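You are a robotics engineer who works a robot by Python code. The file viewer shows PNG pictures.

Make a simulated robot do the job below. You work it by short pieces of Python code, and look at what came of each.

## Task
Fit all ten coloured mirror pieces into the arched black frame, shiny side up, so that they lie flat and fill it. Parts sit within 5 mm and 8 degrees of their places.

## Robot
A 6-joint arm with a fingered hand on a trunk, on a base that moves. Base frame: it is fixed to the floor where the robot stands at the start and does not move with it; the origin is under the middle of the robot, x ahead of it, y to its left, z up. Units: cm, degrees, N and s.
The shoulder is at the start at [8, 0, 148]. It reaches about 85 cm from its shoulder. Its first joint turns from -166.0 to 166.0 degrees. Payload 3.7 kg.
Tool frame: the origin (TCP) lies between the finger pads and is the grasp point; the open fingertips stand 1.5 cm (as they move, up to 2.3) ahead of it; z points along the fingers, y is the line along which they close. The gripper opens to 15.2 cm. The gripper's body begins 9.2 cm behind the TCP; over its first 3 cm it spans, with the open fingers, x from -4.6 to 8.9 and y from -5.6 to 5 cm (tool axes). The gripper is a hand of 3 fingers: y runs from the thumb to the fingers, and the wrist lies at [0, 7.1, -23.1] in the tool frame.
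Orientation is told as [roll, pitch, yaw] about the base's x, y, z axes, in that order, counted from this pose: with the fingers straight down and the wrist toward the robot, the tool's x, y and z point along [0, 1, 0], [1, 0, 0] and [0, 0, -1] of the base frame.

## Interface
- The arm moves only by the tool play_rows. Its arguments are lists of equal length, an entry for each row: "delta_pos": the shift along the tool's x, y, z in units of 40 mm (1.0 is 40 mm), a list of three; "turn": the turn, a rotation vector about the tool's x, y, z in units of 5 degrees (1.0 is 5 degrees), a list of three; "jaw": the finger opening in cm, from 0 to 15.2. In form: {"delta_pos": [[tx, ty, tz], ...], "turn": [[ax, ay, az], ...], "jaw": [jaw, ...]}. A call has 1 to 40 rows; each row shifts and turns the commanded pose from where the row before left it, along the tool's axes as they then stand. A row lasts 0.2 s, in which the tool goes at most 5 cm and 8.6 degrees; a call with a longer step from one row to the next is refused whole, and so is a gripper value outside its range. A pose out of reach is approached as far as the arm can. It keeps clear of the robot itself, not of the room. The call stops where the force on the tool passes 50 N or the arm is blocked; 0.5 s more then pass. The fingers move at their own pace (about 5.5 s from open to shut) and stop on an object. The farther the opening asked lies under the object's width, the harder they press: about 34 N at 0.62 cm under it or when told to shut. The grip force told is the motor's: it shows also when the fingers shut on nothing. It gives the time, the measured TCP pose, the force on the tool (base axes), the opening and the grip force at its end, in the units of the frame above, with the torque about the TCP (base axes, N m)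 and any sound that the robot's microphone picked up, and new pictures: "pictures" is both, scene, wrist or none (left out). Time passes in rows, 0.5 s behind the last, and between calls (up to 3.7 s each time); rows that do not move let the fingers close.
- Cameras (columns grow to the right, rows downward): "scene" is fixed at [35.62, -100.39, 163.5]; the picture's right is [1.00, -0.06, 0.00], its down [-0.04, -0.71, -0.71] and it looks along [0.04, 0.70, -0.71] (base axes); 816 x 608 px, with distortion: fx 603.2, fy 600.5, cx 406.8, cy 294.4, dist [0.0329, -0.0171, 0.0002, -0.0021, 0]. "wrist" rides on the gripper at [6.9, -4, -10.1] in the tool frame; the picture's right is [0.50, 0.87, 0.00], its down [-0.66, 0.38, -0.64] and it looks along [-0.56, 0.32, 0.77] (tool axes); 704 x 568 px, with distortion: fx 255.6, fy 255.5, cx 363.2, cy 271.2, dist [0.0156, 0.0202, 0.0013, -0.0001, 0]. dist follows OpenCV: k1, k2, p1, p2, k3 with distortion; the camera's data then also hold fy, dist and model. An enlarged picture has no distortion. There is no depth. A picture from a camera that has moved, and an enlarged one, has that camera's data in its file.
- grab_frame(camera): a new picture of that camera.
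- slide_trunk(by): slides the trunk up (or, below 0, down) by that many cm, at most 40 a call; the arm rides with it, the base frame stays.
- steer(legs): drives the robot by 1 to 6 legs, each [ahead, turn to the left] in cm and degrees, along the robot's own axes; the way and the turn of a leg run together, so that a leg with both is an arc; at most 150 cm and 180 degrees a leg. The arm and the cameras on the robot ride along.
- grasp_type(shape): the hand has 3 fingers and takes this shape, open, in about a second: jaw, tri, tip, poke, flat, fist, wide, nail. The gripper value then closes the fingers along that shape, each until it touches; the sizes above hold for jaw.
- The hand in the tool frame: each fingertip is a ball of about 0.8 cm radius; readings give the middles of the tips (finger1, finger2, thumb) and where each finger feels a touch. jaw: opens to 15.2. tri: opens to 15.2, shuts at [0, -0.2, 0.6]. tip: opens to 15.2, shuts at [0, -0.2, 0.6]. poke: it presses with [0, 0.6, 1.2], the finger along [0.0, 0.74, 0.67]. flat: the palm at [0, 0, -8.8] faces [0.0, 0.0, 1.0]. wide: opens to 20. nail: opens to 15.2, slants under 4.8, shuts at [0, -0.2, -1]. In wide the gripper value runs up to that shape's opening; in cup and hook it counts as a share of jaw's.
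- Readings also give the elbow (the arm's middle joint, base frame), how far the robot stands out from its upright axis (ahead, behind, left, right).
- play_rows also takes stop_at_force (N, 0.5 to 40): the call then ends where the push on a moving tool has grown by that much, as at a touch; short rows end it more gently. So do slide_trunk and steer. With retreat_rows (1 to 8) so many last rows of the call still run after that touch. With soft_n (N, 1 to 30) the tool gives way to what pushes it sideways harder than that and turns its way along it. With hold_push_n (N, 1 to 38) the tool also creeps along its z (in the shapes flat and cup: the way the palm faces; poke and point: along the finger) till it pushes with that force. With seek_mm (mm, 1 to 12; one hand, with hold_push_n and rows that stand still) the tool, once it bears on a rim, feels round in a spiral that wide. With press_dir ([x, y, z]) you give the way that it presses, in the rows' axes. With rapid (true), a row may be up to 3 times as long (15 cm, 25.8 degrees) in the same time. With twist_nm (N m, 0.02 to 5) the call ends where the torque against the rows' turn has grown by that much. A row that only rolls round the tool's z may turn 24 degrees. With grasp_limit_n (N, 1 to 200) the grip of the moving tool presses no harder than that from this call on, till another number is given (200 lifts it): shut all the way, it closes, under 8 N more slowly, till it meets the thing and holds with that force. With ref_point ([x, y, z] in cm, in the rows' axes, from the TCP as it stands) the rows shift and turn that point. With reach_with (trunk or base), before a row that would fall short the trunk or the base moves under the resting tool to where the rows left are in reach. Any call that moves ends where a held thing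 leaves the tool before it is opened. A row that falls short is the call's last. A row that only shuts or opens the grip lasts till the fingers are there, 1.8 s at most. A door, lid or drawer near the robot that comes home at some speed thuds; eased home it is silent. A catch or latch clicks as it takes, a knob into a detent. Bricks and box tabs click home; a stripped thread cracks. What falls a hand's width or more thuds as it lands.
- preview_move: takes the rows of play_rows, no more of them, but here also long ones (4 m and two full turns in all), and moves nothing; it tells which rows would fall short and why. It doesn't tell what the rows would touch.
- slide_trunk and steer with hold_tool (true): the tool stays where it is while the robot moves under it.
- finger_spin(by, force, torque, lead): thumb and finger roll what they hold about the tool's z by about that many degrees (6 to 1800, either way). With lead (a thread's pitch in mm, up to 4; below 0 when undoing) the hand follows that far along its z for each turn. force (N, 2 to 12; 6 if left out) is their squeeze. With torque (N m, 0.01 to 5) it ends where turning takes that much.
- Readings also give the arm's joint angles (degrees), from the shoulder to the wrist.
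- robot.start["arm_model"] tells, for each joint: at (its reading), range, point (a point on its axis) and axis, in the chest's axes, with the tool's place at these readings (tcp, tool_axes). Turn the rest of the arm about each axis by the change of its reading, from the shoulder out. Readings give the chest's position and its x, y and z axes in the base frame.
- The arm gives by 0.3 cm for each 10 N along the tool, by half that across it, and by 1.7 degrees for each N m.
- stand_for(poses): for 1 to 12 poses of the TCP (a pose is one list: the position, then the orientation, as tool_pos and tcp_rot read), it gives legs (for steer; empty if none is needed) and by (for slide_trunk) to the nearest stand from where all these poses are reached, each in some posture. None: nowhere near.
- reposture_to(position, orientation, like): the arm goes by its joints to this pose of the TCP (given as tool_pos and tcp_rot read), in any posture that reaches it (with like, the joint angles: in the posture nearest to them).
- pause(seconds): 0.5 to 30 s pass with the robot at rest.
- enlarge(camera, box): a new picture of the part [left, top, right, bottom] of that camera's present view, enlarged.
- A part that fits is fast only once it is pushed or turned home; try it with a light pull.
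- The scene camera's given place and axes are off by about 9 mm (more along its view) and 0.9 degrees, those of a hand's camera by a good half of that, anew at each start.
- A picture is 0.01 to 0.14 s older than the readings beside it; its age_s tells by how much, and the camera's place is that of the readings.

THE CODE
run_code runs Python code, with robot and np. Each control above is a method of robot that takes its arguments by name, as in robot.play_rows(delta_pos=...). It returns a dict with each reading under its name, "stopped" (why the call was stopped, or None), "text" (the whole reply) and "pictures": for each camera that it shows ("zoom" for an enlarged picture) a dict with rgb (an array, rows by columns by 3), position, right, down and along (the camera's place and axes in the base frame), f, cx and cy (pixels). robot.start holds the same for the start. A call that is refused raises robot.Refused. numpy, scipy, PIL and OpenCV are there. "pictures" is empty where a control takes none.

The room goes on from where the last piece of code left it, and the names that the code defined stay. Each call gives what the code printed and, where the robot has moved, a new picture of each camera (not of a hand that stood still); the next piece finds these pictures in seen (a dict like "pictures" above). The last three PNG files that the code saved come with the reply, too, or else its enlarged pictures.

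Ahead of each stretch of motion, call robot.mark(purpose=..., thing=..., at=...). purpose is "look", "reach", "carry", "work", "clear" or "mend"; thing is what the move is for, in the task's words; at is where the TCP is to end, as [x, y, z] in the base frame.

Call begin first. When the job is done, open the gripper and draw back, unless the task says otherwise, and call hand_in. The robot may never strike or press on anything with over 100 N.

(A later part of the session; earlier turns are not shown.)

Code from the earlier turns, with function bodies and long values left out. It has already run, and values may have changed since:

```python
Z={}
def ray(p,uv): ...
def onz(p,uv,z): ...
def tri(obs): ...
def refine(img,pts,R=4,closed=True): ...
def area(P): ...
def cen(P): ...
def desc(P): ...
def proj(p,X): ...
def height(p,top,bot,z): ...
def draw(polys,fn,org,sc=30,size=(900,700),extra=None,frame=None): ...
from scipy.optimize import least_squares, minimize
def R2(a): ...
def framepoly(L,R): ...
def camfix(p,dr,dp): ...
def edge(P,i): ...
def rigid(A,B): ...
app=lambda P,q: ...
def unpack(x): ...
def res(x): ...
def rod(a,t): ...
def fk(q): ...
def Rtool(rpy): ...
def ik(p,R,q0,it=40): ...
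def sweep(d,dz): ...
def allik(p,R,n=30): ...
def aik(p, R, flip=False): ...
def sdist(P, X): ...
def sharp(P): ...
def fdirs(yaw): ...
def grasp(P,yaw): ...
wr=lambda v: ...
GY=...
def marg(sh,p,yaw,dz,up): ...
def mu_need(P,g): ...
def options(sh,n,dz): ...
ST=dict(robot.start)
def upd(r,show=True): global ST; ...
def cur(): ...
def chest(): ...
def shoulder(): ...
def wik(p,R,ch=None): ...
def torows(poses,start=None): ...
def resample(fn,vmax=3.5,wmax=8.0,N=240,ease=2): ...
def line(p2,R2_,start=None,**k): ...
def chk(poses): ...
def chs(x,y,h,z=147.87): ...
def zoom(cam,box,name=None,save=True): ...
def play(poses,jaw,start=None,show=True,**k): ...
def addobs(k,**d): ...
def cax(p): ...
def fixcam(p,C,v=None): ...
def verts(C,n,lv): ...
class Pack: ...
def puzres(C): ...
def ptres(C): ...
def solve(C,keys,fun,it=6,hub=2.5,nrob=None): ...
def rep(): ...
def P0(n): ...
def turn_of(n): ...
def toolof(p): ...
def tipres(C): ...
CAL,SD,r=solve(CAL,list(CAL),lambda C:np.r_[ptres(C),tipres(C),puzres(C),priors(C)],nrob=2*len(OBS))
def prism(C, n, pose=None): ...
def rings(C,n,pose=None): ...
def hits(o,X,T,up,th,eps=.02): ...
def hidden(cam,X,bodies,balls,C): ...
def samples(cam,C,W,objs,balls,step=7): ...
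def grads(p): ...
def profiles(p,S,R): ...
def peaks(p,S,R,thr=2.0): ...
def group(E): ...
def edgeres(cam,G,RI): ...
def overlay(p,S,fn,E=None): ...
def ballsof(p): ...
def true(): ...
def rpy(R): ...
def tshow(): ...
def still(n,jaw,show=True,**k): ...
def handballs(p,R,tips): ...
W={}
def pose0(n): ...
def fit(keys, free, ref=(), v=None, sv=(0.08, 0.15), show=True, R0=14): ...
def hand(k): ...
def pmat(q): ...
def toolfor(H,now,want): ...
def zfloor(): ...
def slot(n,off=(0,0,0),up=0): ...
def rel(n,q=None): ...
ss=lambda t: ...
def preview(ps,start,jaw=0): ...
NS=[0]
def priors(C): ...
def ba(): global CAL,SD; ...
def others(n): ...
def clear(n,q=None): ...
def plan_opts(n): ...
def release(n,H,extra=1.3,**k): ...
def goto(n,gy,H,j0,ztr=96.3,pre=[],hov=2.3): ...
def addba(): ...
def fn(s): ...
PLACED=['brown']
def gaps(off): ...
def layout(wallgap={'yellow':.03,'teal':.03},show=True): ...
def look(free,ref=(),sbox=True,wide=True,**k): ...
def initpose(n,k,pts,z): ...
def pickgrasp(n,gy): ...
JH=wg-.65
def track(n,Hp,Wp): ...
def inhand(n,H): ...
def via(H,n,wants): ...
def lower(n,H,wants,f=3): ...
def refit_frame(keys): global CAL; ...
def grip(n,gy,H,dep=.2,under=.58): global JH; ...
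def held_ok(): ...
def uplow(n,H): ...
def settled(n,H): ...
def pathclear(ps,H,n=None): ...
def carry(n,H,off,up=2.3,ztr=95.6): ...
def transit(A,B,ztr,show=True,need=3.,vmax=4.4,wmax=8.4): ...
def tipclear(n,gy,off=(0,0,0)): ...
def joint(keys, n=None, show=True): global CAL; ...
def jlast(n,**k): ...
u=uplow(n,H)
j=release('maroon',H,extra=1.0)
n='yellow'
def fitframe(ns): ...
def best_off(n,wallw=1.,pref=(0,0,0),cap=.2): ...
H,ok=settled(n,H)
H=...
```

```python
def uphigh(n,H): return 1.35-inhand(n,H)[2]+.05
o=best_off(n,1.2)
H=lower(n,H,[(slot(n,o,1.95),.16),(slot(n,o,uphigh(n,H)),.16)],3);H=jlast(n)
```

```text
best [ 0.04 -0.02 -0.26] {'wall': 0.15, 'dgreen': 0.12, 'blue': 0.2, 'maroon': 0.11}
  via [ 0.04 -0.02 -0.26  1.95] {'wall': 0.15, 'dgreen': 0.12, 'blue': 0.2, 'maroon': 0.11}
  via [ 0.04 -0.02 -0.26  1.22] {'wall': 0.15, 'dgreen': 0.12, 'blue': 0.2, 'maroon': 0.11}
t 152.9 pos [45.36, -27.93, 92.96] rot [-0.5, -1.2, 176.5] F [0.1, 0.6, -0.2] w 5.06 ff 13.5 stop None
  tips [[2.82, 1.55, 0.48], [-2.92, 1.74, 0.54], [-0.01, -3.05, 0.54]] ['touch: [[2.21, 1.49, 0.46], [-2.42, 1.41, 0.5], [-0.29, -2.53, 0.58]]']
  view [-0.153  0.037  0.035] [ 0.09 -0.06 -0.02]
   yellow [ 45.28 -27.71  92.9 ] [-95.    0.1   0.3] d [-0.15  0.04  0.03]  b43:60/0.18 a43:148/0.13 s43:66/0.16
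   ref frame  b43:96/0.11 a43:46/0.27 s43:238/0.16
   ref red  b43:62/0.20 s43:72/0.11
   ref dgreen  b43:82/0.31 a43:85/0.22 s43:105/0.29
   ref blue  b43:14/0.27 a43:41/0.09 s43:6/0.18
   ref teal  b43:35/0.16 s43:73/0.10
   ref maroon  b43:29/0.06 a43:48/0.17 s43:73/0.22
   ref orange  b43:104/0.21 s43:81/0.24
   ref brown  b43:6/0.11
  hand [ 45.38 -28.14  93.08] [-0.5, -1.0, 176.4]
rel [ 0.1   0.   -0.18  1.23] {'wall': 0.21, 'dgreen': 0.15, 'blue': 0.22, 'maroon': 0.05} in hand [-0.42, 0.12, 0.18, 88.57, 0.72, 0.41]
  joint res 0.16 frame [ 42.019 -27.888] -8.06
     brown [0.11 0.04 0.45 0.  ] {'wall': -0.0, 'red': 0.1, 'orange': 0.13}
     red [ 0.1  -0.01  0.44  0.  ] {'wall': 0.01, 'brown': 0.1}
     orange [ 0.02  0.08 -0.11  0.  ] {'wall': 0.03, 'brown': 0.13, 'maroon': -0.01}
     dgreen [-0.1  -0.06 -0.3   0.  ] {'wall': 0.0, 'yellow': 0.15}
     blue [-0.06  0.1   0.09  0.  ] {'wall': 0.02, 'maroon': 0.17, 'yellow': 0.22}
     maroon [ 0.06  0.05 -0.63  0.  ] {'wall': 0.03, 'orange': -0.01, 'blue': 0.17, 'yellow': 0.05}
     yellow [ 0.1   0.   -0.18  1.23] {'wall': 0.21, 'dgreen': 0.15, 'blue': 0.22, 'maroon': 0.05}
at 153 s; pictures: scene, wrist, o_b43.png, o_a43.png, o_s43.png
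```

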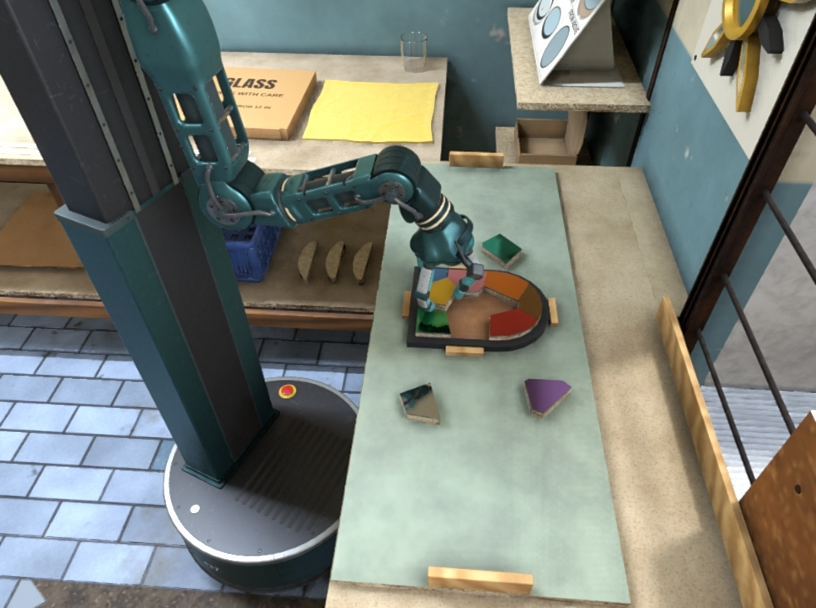

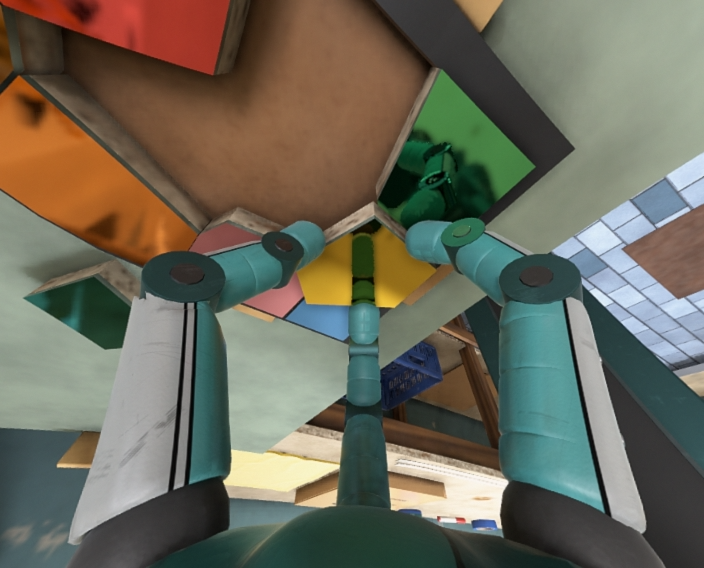

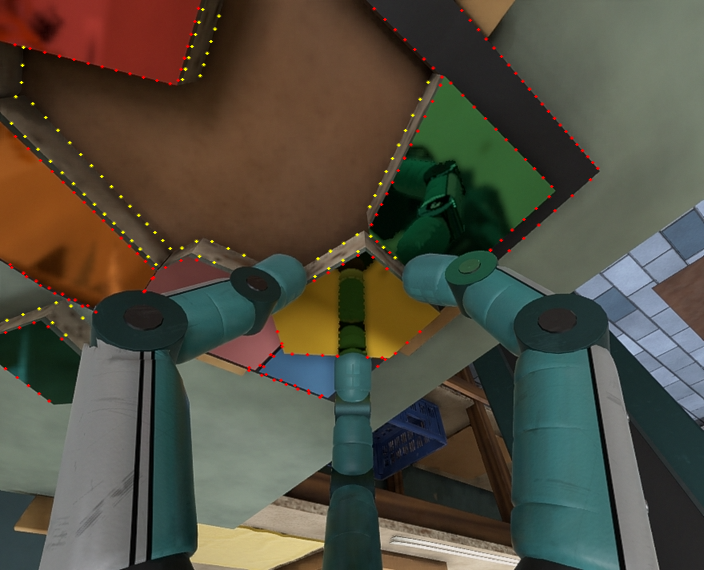

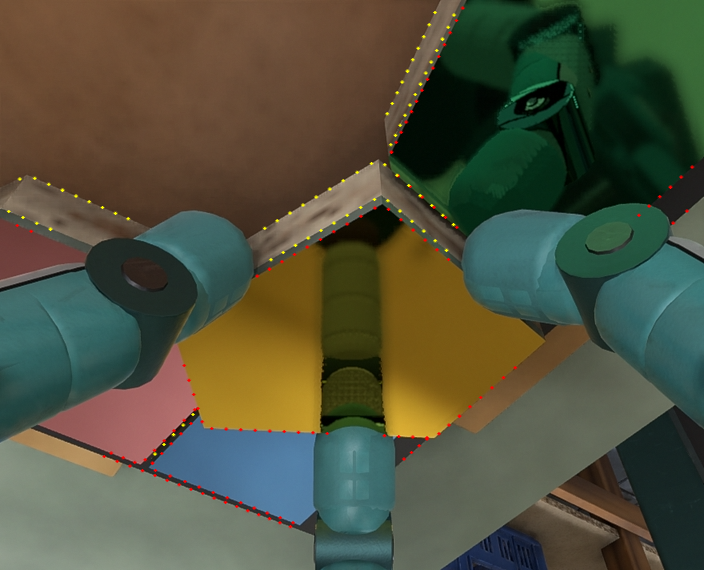

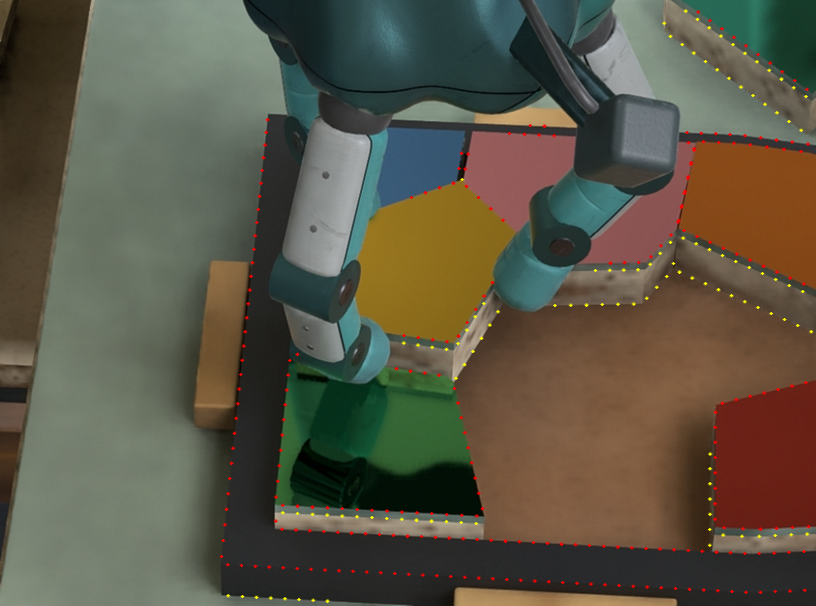

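```python
j=release(n,H,extra=1.0)
H=look({n:(.12,.12,2,2)},others(n),v=Z['a%d'%NS[0]]['v']);print(rel(n).round(2),clear(n))
GY['teal']=[59,62,106,108,110,112,114,0];print(plan_opts('teal'))
for gy in(106,108,110,112,114,120,180): tipclear('teal',gy);print(pickgrasp('teal',gy)['edges'],2*pickgrasp('teal',gy)['r']-1.6)
```

```text
t 154.2 pos [45.36, -27.93, 92.95] rot [-0.5, -1.1, 176.4] F [0.5, -0.7, -0.1] w 6.04 ff 0.1 stop None
  tips [[3.31, 1.92, 0.63], [-3.29, 1.95, 0.54], [-0.03, -3.82, 0.59]] ['mean force: [0.04, 0.01, -0.04]']
  view [-0.153  0.044  0.041] [ 0.1  -0.07 -0.03]
   yellow [ 45.15 -27.7   91.7 ] [-94.2   0.1  -0.2] d [-0.14  0.01  0.03]  b44:56/0.19 a44:171/0.12 s44:72/0.11
   ref frame  b44:109/0.14 a44:79/0.23 s44:235/0.12
   ref red  b44:61/0.10 s44:70/0.16
   ref dgreen  b44:83/0.24 a44:82/0.21 s44:104/0.26
   ref blue  b44:32/0.23 a44:85/0.18 s44:25/0.10
   ref teal  b44:20/0.19 s44:73/0.10
   ref maroon  b44:22/0.07 a44:58/0.17 s44:74/0.22
   ref orange  b44:96/0.21 s44:81/0.19
   ref brown  b44:6/0.06
  hand [ 45.39 -28.14  93.07] [-0.5, -1.0, 176.4]
[-0.03 -0.01  0.6   0.03] {'wall': 0.07, 'dgreen': 0.08, 'blue': 0.14, 'maroon': 0.14}
[(179, 4.2, 4.4), (182, 3.1, 7.7), (106, 36.9, 20.2), (108, 36.1, 21.4), (110, 35.2, 22.5), (112, 34.4, 23.7), (114, 33.5, 24.8), (120, 30.8, 28.1)]
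106 [ 26.  45. -16.] [0.85 0.27 2.51] pick {} frame 2.0 place {'dgreen': -1.08, 'yellow': 1.22}
[1 0 2] 6.426710887600969
108 [ 24.  43. -18.] [1.07 0.35 2.34] pick {} frame 2.3 place {'dgreen': -1.09, 'yellow': 1.45}
[1 0 2] 6.36040322322491
110 [ 22.  41. -20.] [1.28 0.43 2.17] pick {} frame 2.5 place {'dgreen': -1.1}
[1 0 2] 6.304733875934188
112 [ 20.  39. -22.] [1.5  0.51 2.01] pick {} frame 2.7 place {'dgreen': -1.1}
[1 0 2] 6.259346629351324
114 [ 18.  37. -24.] [1.71 0.58 1.85] pick {} frame 2.9 place {'dgreen': -1.11}
[1 0 2] 6.223955459964618
120 [ 12.  31. -30.] [2.34 0.81 1.37] pick {} frame 3.6 place {'dgreen': -1.12}
[1 0 2] 6.1758646679983435
180 [ 30. -29.  -2.] [0.96 2.02 2.03] pick {} frame 2.0 place {'red': -1.13, 'dgreen': 1.35, 'yellow': 1.5}
[2 0 3] 6.090222742763444
at 154 s; pictures: scene, wrist, o_b44.png, o_a44.png, o_s44.png
```

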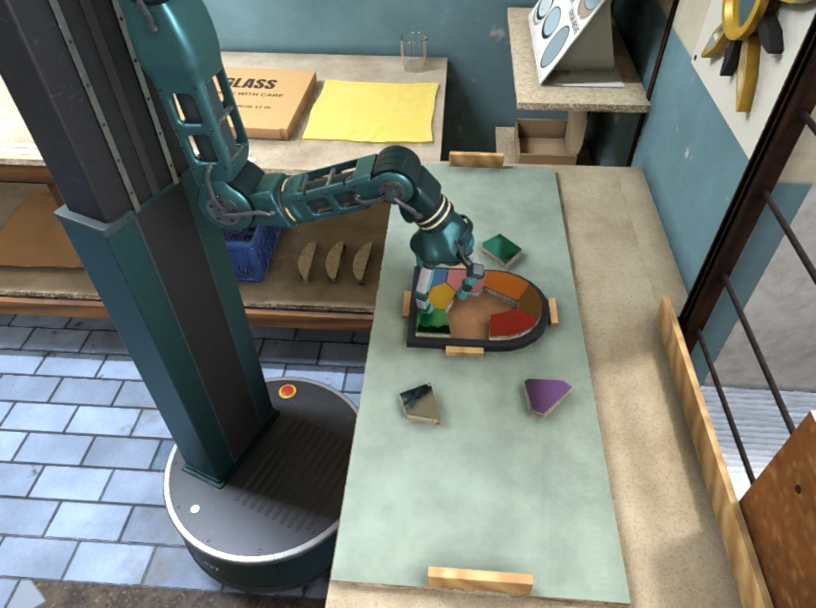

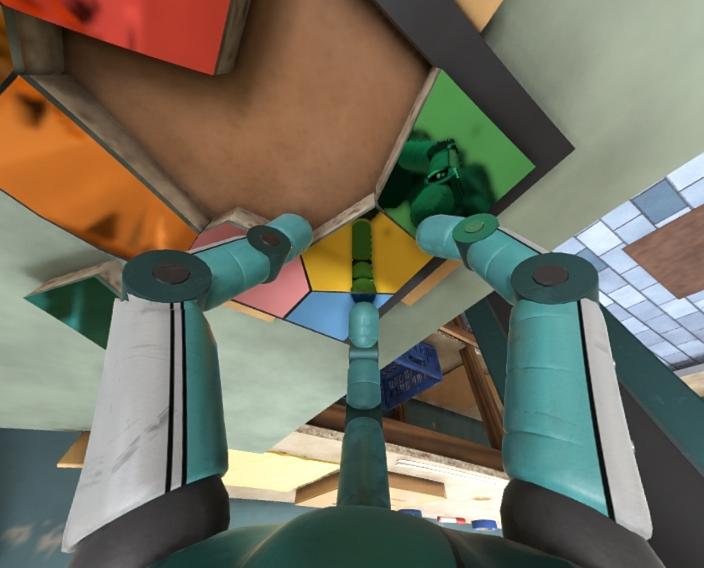

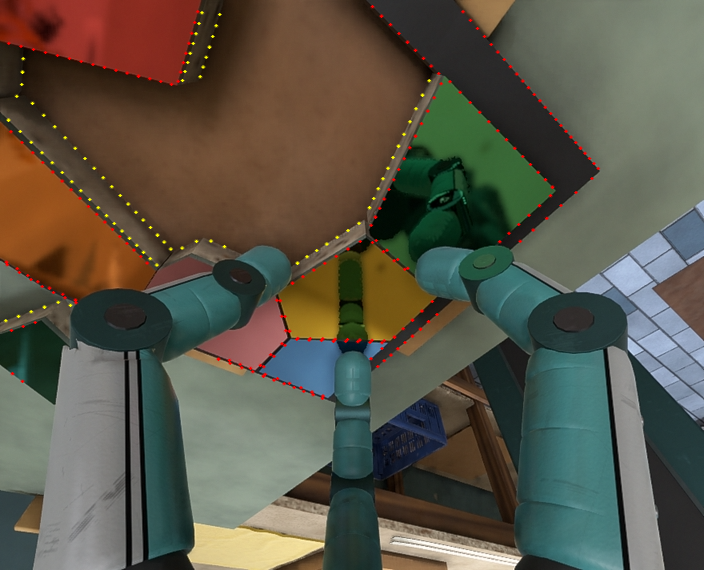

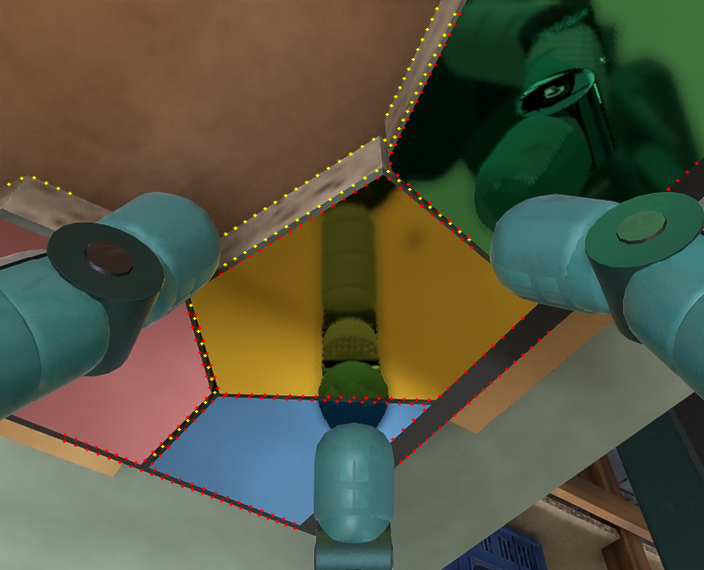

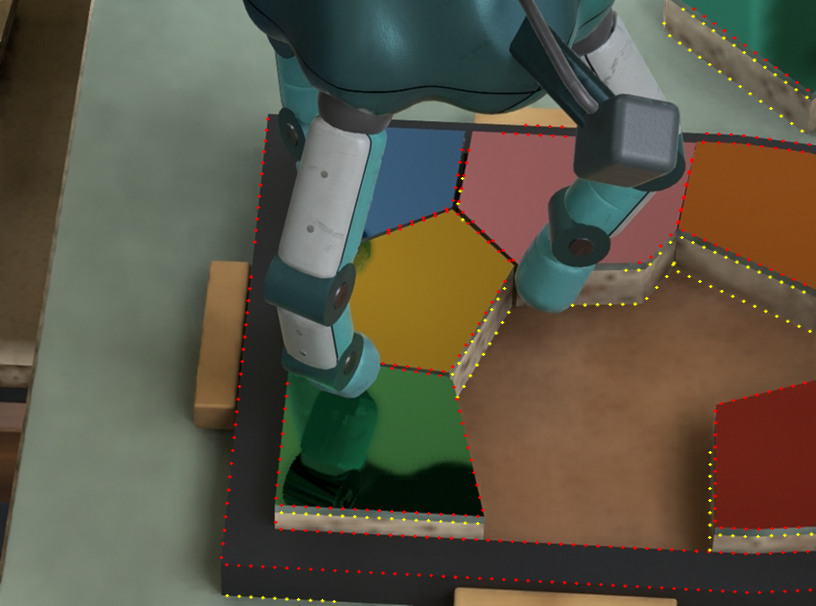

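```python
PLACED.append('yellow');H=jlast(None,show=False)
n='teal';g,jw=goto(n,180,H,j,ztr=95.0,hov=2.1)
H=look({},others([]))
H=grip(n,180,H,dep=.13)
```

```text
transit psi -171 -> -63 turn 128 margin 1.8 lean 0 beta 0 bulge 0 rows 18 (np.float64(1.9), array([ -30.,   40.,   49.,   35., -111.,   62.]))
t 158.2 pos [58.51, -14.51, 93.14] rot [-0.2, -0.3, -55.7] F [-0.2, 0.2, 0.1] w 7.12 ff 0.2 stop None
  tips [[3.77, 2.25, 0.65], [-3.78, 2.18, 0.59], [-0.01, -4.31, 0.57]] []
  aim [ 58.53 -14.72  93.27] -55.9
  view [-0.181 -0.105  0.03 ] [0.01 0.06 0.06]
   ref frame  b45:120/0.16 a45:210/0.41 s45:98/0.32
   ref red  b45:30/0.40
   ref dgreen  b45:17/0.33
   ref blue  b45:19/0.49 a45:8/0.61 s45:40/0.23
   ref yellow  b45:22/0.48 s45:24/0.42
   ref teal  b45:81/0.20 a45:221/0.17 s45:123/0.24
   ref maroon  b45:30/0.62 a45:46/0.58 s45:115/0.20
   ref purple  b45:1/0.07
   ref orange  b45:34/0.33 a45:60/0.51 s45:90/0.36
   ref brown  b45:16/0.90 a45:18/0.33 s45:13/0.11
  hand [ 58.49 -14.59  93.18] [-0.3, -0.4, -55.5]
  hand [ 58.54 -14.72  91.36] [0.0, 0.0, -55.8]
  aim [ 58.53 -14.72  91.3 ] 6.09 [ 30. -29.  -2.] [1. 2. 2.]
t 161.1 pos [58.41, -14.59, 91.23] rot [0.1, 0.0, -56.2] F [0.1, 0.1, 0.2] w 5.67 ff 8.2 stop None
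  tips [[3.12, 1.82, 0.54], [-3.13, 1.74, 0.65], [-0.03, -3.5, 0.48]] ['mean force: [0.17, 0.07, 0.11]', 'touch: [[2.58, 1.81, 0.43], [-2.51, 1.77, 0.59], [0.02, -2.87, 0.53]]']
  view [-0.087 -0.132  0.103] [-0.15  0.08  0.12]
   teal [ 58.66 -15.09  91.2 ] [-0.2 -0.2  0. ] d [ 0.09 -0.16  0.02]  b47:65/0.20 a47:177/0.16 s47:96/0.16
   ref frame  b47:88/0.17 a47:148/0.32 s47:99/0.33
   ref red  b47:24/0.24
   ref dgreen  b47:15/0.50
   ref blue  b47:11/0.57 s47:40/0.16
   ref yellow  b47:21/0.37 s47:25/0.40
   ref maroon  b47:30/0.38 s47:118/0.23
   ref orange  b47:38/0.28 a47:20/0.54 s47:99/0.33
   ref brown  b47:5/0.20 s47:16/0.10
  hand [ 58.52 -14.7   91.3 ] [-0.1, -0.0, -56.2]
  in hand [-0.1, 0.4, 0.1, 55.97, -0.09, -0.02]
at 161 s; pictures: scene, wrist, o_b47.png, o_a47.png, o_s47.png
```

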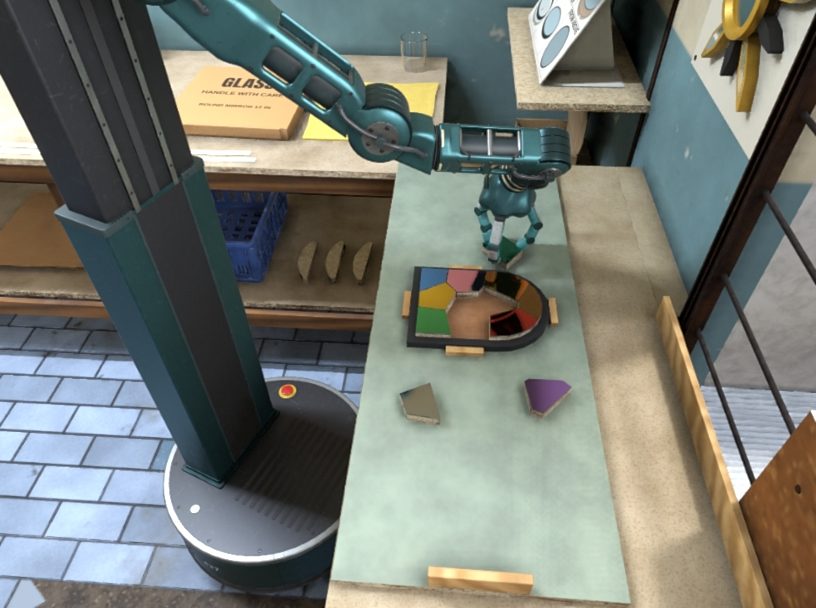

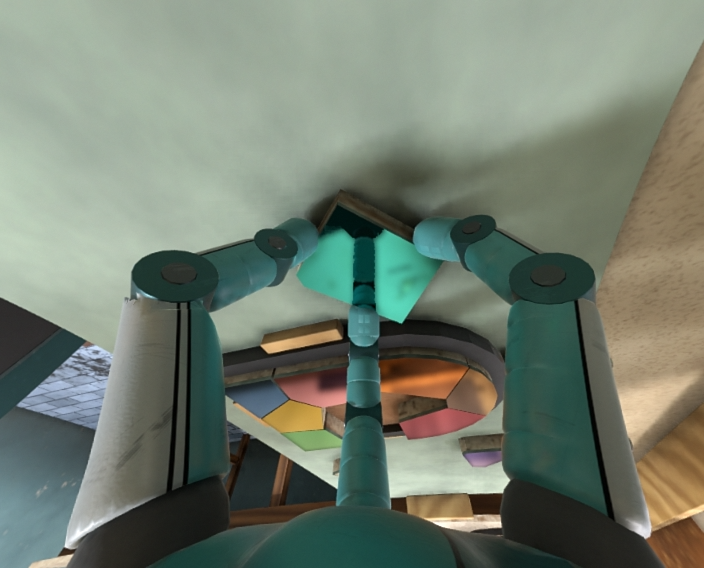

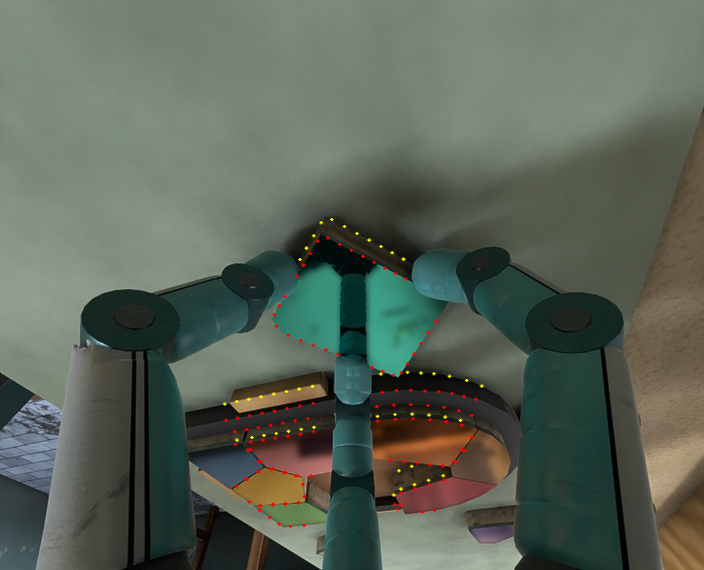

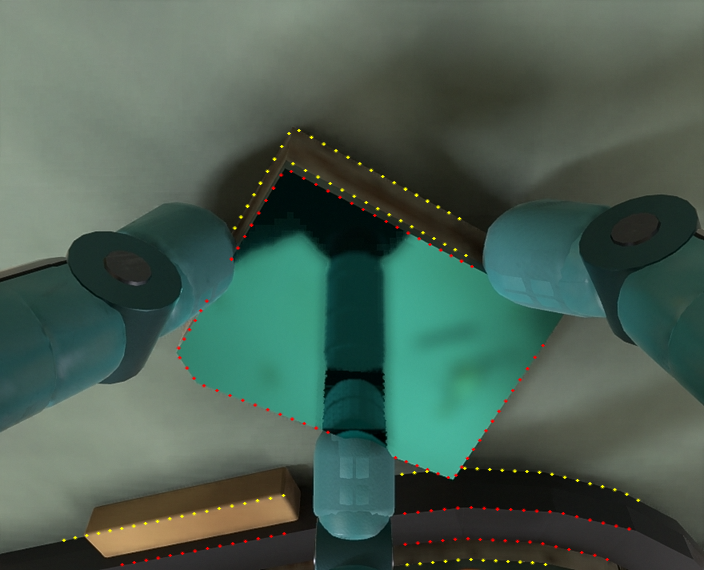

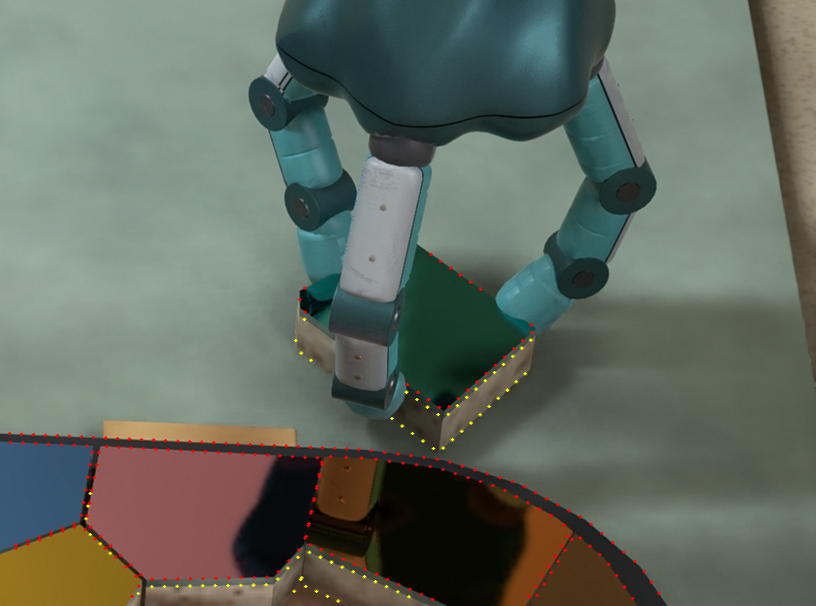

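```python
H,ok=settled(n,H)
if ok:
    o=best_off(n,1.3,pref=(0,.05,0),cap=.12);H=carry(n,H,o,up=2.3,ztr=95.6);H=jlast(n)
```

```text
hand [ 58.52 -14.7   91.3 ] [-0.1, -0.0, -56.2]
   [-0.1, 0.4, 0.1, 55.97, -0.09, -0.02] [-0.1, 0.4, 0.1, 55.97, -0.1, -0.03]
  best [-0.02  0.3  -0.19] {'wall': 0.4, 'red': 0.18, 'dgreen': 0.21, 'yellow': 0.22}
  transit psi -63 -> -169 turn -132 margin 2.5 lean 0 beta 1 bulge 4 rows 19 (np.float64(2.6), array([ -8.,   8., 104.,   9., -73., 167.]))
  farthest 62.9 clear 0.97
t 165.6 pos [50.23, -33.91, 93.99] rot [0.0, 0.4, 171.8] F [-0.5, 0.6, -0.7] w 5.72 ff 11.2 stop None
  tips [[3.12, 1.82, 0.54], [-3.12, 1.83, 0.48], [0.03, -3.47, 0.48]] ['touch: [[2.57, 1.77, 0.55], [-2.46, 1.73, 0.46], [0.07, -2.97, 0.58]]']
  view [-0.099  0.082  0.101] [ 0.09 -0.29 -0.06]
   teal [ 49.8  -33.9   93.88] [-132.4    0.1   -0.9] d [-0.11  0.08  0.12]  b49:66/0.22 a49:179/0.16 s49:88/0.20
   ref frame  b49:174/0.16 a49:133/0.18 s49:359/0.15
   ref red  b49:53/0.13 a49:97/0.33 s49:126/0.30
   ref dgreen  b49:11/0.15 a49:26/0.15 s49:102/0.24
   ref blue  b49:12/0.17 a49:15/0.28 s49:52/0.18
   ref yellow  b49:17/0.11 a49:39/0.27 s49:60/0.39
   ref maroon  b49:42/0.22 a49:95/0.26 s49:33/0.13
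   ref grey  b49:15/0.27
   ref orange  b49:17/0.22 a49:40/0.28 s49:49/0.31
   ref brown  b49:29/0.35 s49:47/0.30
  hand [ 50.19 -34.06  93.97] [-0.2, 0.5, 171.7]
rel [ 0.    0.22 -0.18  2.21] {'wall': 0.32, 'red': 0.16, 'dgreen': 0.22, 'yellow': 0.27} in hand [-0.1   0.41  0.08 55.94  0.37  0.02]
  joint res 0.16 frame [ 42.015 -27.885] -8.05
     brown [0.12 0.04 0.42 0.  ] {'wall': -0.01, 'red': 0.11, 'orange': 0.13}
     red [ 0.11 -0.02  0.3   0.  ] {'wall': -0.01, 'brown': 0.11, 'teal': 0.17}
     orange [0.02 0.08 0.   0.  ] {'wall': 0.03, 'brown': 0.13, 'maroon': -0.02}
     dgreen [-0.1  -0.06 -0.34  0.  ] {'wall': -0.0, 'yellow': 0.09, 'teal': 0.23}
     blue [-0.07  0.08 -0.07  0.  ] {'wall': 0.03, 'maroon': 0.19, 'yellow': 0.1}
     maroon [ 0.06  0.04 -0.6   0.  ] {'wall': 0.04, 'orange': -0.02, 'blue': 0.19, 'yellow': 0.15}
     yellow [-0.05  0.01  0.68  0.  ] {'wall': 0.06, 'dgreen': 0.09, 'blue': 0.1, 'maroon': 0.15, 'teal': 0.28}
     teal [ 0.    0.21 -0.22  2.21] {'wall': 0.32, 'red': 0.17, 'dgreen': 0.23, 'yellow': 0.28}
at 166 s; pictures: scene, wrist, o_b49.png, o_a49.png, o_s49.png
```

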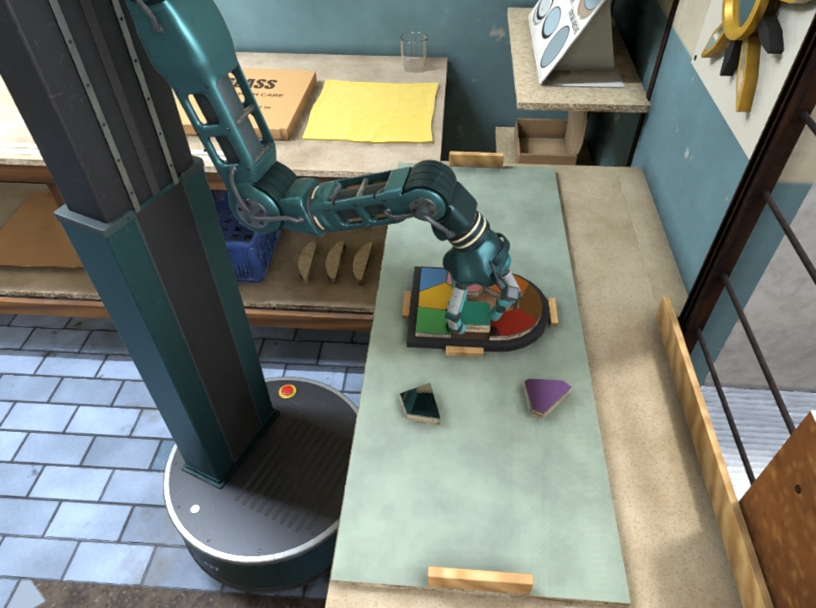

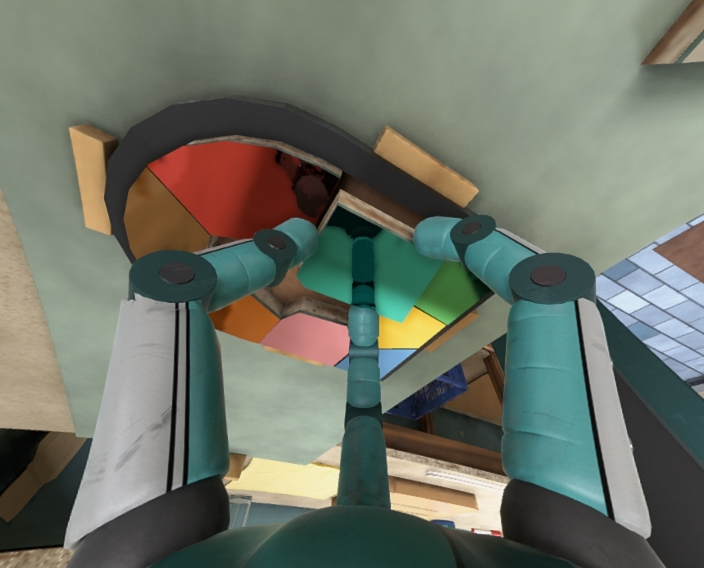

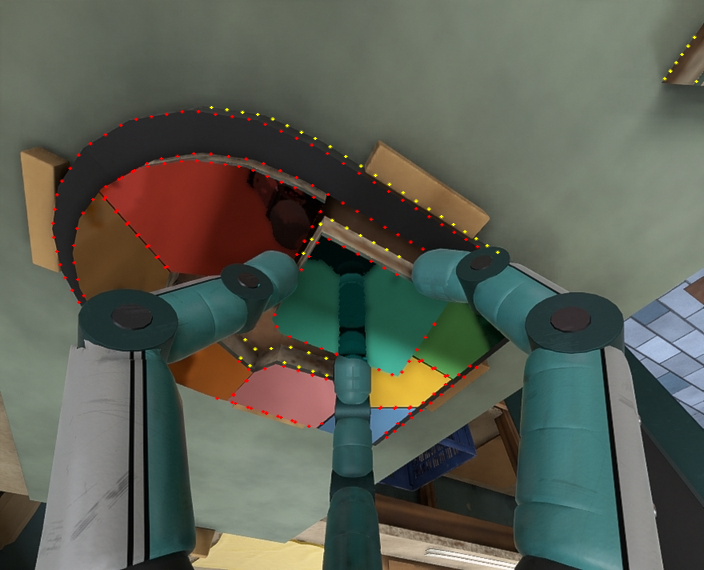

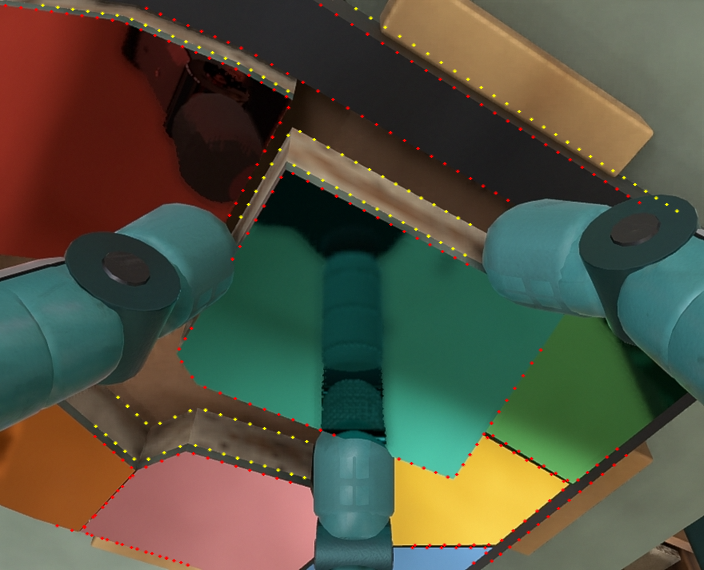

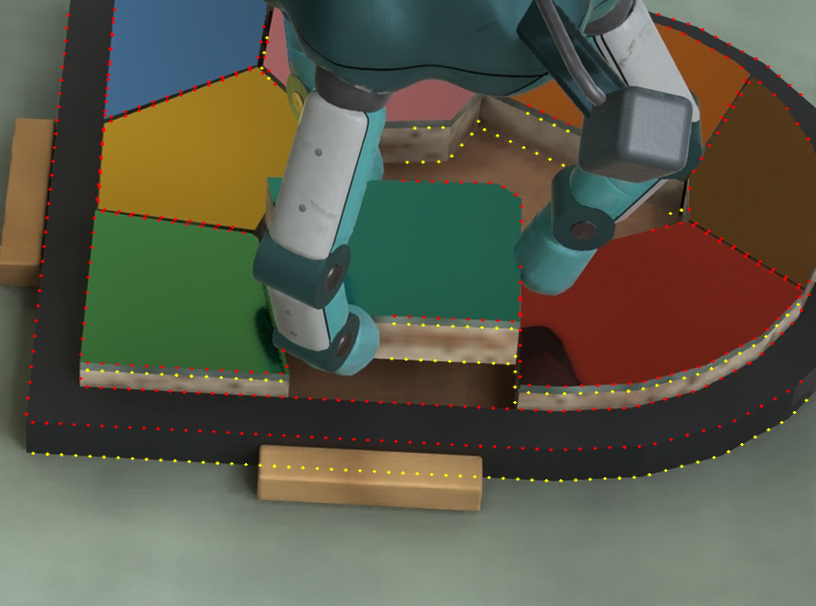

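```python
def clear3(n,q):
    RI=rings(CAL,n,q);T,B=RI['t'],RI['b'];s=np.linspace(0,1,12)[:,None,None]
    T=(T+s*(np.roll(T,-1,0)-T)).reshape(-1,3);B=(B+s*(np.roll(B,-1,0)-B)).reshape(-1,3);X=(B+np.linspace(0,1,18)[:,None,None]*(T-B)).reshape(-1,3)
    zt=zfloor()+CAL['th'][0];Y=X[X[:,2]<zt];o={'wall':round(float(-sdist(verts(CAL,'fi','t')[:,:2],B[:,:2])[0].max()),2)}
    for m in PLACED:
        if len(Y):
            d=sdist(prism(CAL,m,W[m])[0][:,:2],Y[:,:2])[0].min()
            if d<.8: o[m]=round(float(d),2)
    o['corners']=(RI['b'][:,2]-zfloor()).round(2).tolist();return o
def tipup(Hh): return (Hh[0]+np.c_[np.array(ST['fingertips'])[:,:2],[.55]*3]@Hh[1].T)[:,2]-.8-zfloor()
def tilted(n,off,up,ty,tx=0):
    q=slot(n,off,up);q[4:]=R2(CAL['fp'][2])@np.radians([tx,ty]);return q
wants=[(tilted(n,(-.08,.15,-.1),1.6,-3),.2),(tilted(n,(-.07,.03,-.1),.92,-6.5),.17)]
for q,_ in wants: B=toolfor(H,W[n],q);print(clear3(n,q),tipup(B).round(2),wik(*B))
```

```text
{'wall': 0.26, 'dgreen': 0.21, 'yellow': 0.3, 'corners': [1.74, 1.41, 1.46, 1.77, 1.77]} [1.96 1.97 2.21] (array([ -7.64305605,   6.14591885, 104.00026084,  10.15920271,
       -68.72513958, 165.88178286]), np.float64(6.118217143793288))
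{'wall': 0.14, 'red': 0.07, 'dgreen': 0.2, 'yellow': 0.38, 'corners': [1.23, 0.51, 0.63, 1.29, 1.3]} [1.2  1.2  1.76] (array([ -6.82440986,   3.63134908, 104.49438648,  11.93186316,
       -63.51042308, 164.23011302]), np.float64(7.769886982009666))
at 166 s; pictures: none, as the robot has not moved
```

```python
wants=[(tilted(n,(-.10,.15,-.1),1.6,-3),.2),(tilted(n,(-.13,.01,-.1),.92,-6.5),.17)]
for q,_ in wants: print(clear3(n,q))
H=lower(n,H,wants,3);H=jlast(n);print(clear3(n,W[n]),tipup(H).round(2))
```

```text
{'wall': 0.26, 'dgreen': 0.19, 'yellow': 0.29, 'corners': [1.74, 1.41, 1.46, 1.77, 1.77]}
{'wall': 0.12, 'red': 0.13, 'dgreen': 0.14, 'yellow': 0.35, 'corners': [1.23, 0.51, 0.63, 1.29, 1.3]}
  via [-0.1   0.15 -0.1   1.6 ] {'wall': 0.26, 'red': 0.28, 'dgreen': 0.11, 'yellow': 0.22}
  via [-0.13  0.01 -0.1   0.92] {'wall': 0.12, 'red': 0.32, 'dgreen': 0.07, 'yellow': 0.31}
t 167.7 pos [49.98, -34.12, 92.76] rot [-0.1, 5.8, 171.8] F [-0.4, 0.1, -0.4] w 5.63 ff 5.7 stop None
  tips [[3.15, 1.83, 0.57], [-3.07, 1.83, 0.66], [-0.02, -3.49, 0.63]] ['touch: [[2.58, 1.82, 0.63], [-2.41, 1.86, 0.59], [0.04, -2.89, 0.63]]']
  view [-0.156 -0.014 -0.074] [ 0.07 -0.05 -0.02]
   teal [ 49.69 -34.16  92.66] [-132.3   -0.5   -5.4] d [-0.14 -0.01 -0.11]  b50:68/0.20 a50:182/0.13 s50:94/0.20
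   ref frame  b50:136/0.10 a50:100/0.10 s50:360/0.15
   ref red  b50:51/0.13 a50:97/0.12 s50:129/0.17
   ref dgreen  b50:15/0.23 a50:35/0.21 s50:89/0.13
   ref blue  b50:12/0.25 s50:33/0.26
   ref yellow  b50:22/0.16 a50:31/0.34 s50:49/0.17
   ref maroon  b50:40/0.20 a50:81/0.12 s50:5/0.17
   ref grey  b50:1/0.60
   ref orange  b50:15/0.20 a50:32/0.28 s50:47/0.59
   ref brown  b50:28/0.25 s50:43/0.12
  hand [ 50.06 -34.31  92.81] [-0.3, 5.8, 171.8]
rel [-0.07 -0.05 -0.08  0.98] {'wall': 0.05, 'red': 0.25, 'dgreen': 0.11, 'yellow': 0.39} in hand [-0.1, 0.4, 0.12, 55.92, -0.37, 0.02]
  joint res 0.14 frame [ 42.014 -27.884] -8.04
     brown [0.11 0.04 0.41 0.  ] {'wall': -0.01, 'red': 0.11, 'orange': 0.1}
     red [ 0.11 -0.02  0.34  0.  ] {'wall': -0.01, 'brown': 0.11, 'teal': 0.25}
     orange [0.05 0.07 0.05 0.  ] {'wall': 0.03, 'brown': 0.1, 'maroon': 0.02}
     dgreen [-0.1  -0.06 -0.36  0.  ] {'wall': -0.01, 'yellow': 0.08, 'teal': 0.11}
     blue [-0.07  0.08 -0.05  0.  ] {'wall': 0.04, 'maroon': 0.19, 'yellow': 0.1}
     maroon [ 0.06  0.05 -0.56  0.  ] {'wall': 0.04, 'orange': 0.02, 'blue': 0.19, 'yellow': 0.15}
     yellow [-0.05 -0.    0.72  0.  ] {'wall': 0.05, 'dgreen': 0.08, 'blue': 0.1, 'maroon': 0.15, 'teal': 0.39}
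     teal [-0.07 -0.05 -0.07  0.98] {'wall': 0.05, 'red': 0.25, 'dgreen': 0.11, 'yellow': 0.39}
{'wall': 0.06, 'red': 0.09, 'dgreen': 0.17, 'yellow': 0.43, 'corners': [1.25, 0.65, 0.72, 1.27, 1.31]} [1.29 1.33 1.84]
at 168 s; pictures: scene, wrist, o_b50.png, o_a50.png, o_s50.png
```

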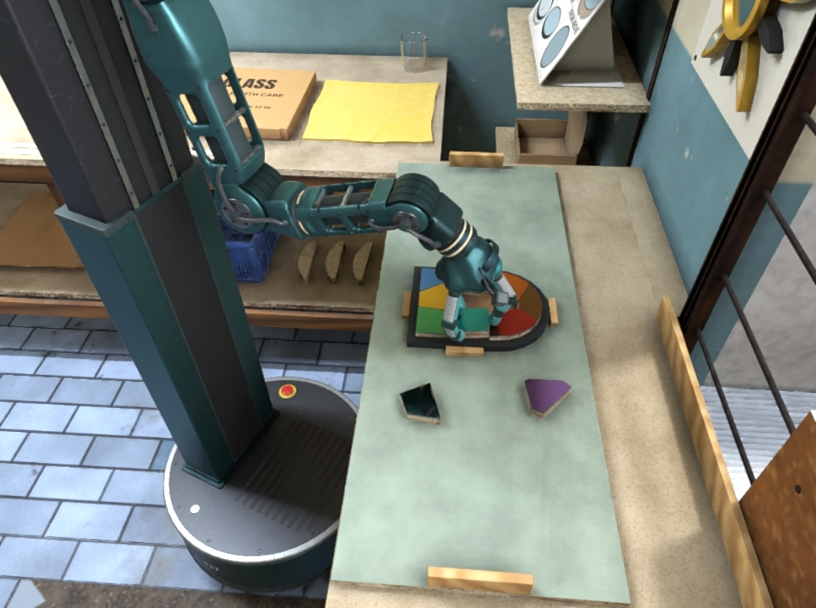

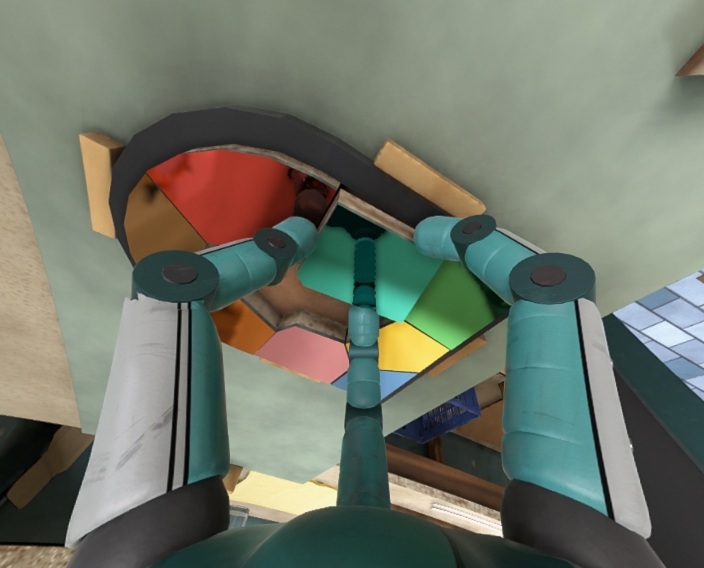

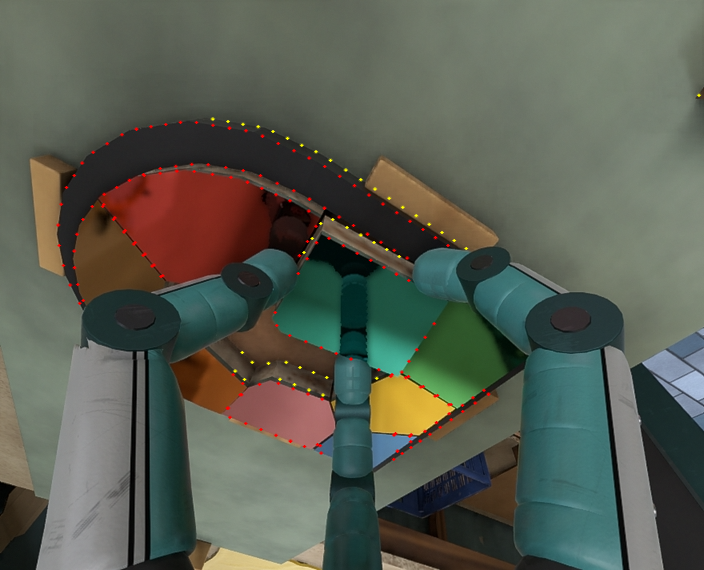

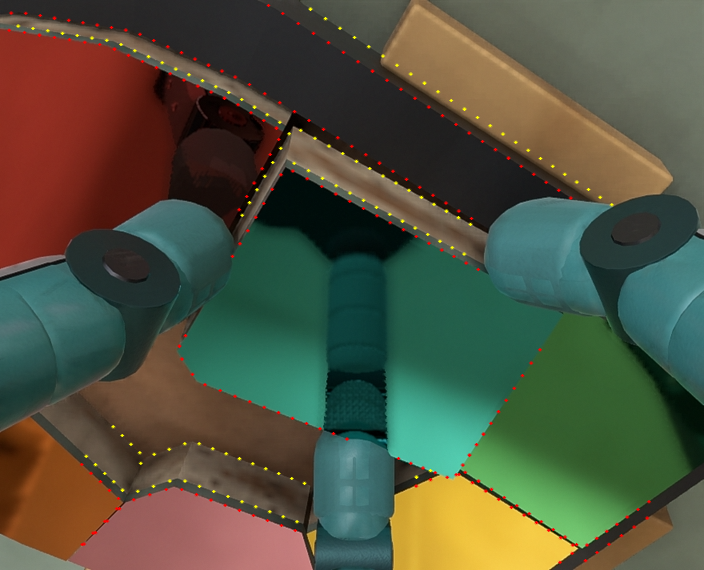

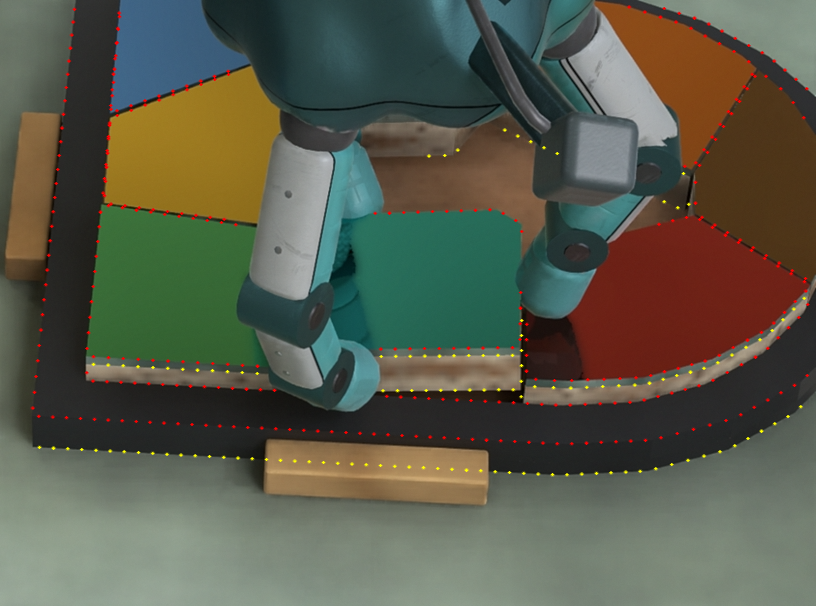

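```python
q=tilted(n,(-.12,-.01,0),.83,-7.3);B=toolfor(H,W[n],q);print(clear3(n,q),tipup(B).round(2))
Hp,Wp=H,W[n].copy();play(via(H,n,[(q,.12)]),JH,H,stop_at_force=3);W[n]=q
H=look({n:(.1,.1,1,1)},others(n),v=Z['a%d'%NS[0]]['v'],show=False);c=clear3(n,W[n]);print(c)
if c['wall']>.04 and min(c['corners'][1:3])<.7:
    j=release(n,H,extra=1.0)
    H=look({n:(.12,.12,2,2)},others(n),v=Z['a%d'%NS[0]]['v']);print(rel(n).round(2),clear(n))
```

```text
{'wall': 0.1, 'red': 0.11, 'dgreen': 0.13, 'yellow': 0.36, 'corners': [1.18, 0.37, 0.5, 1.25, 1.26]} [1.11 1.12 1.83]
t 168.6 pos [49.95, -34.22, 92.6] rot [0.2, 7.6, 171.8] F [0.2, -0.1, -0.3] w 5.67 ff 10.8 stop None
  tips [[3.11, 1.8, 0.43], [-3.07, 1.83, 0.66], [-0.02, -3.49, 0.63]] ['touch: [[2.61, 1.75, 0.46], [-2.49, 1.79, 0.59], [-0.05, -2.88, 0.58]]']
  hand [ 50.01 -34.32  92.69] [0.0, 7.5, 171.9]
{'wall': 0.04, 'red': 0.1, 'dgreen': 0.11, 'yellow': 0.42, 'corners': [1.22, 0.38, 0.53, 1.3, 1.31]}
at 169 s; pictures: scene, wrist, o_b51.png, o_a51.png, o_s51.png
```

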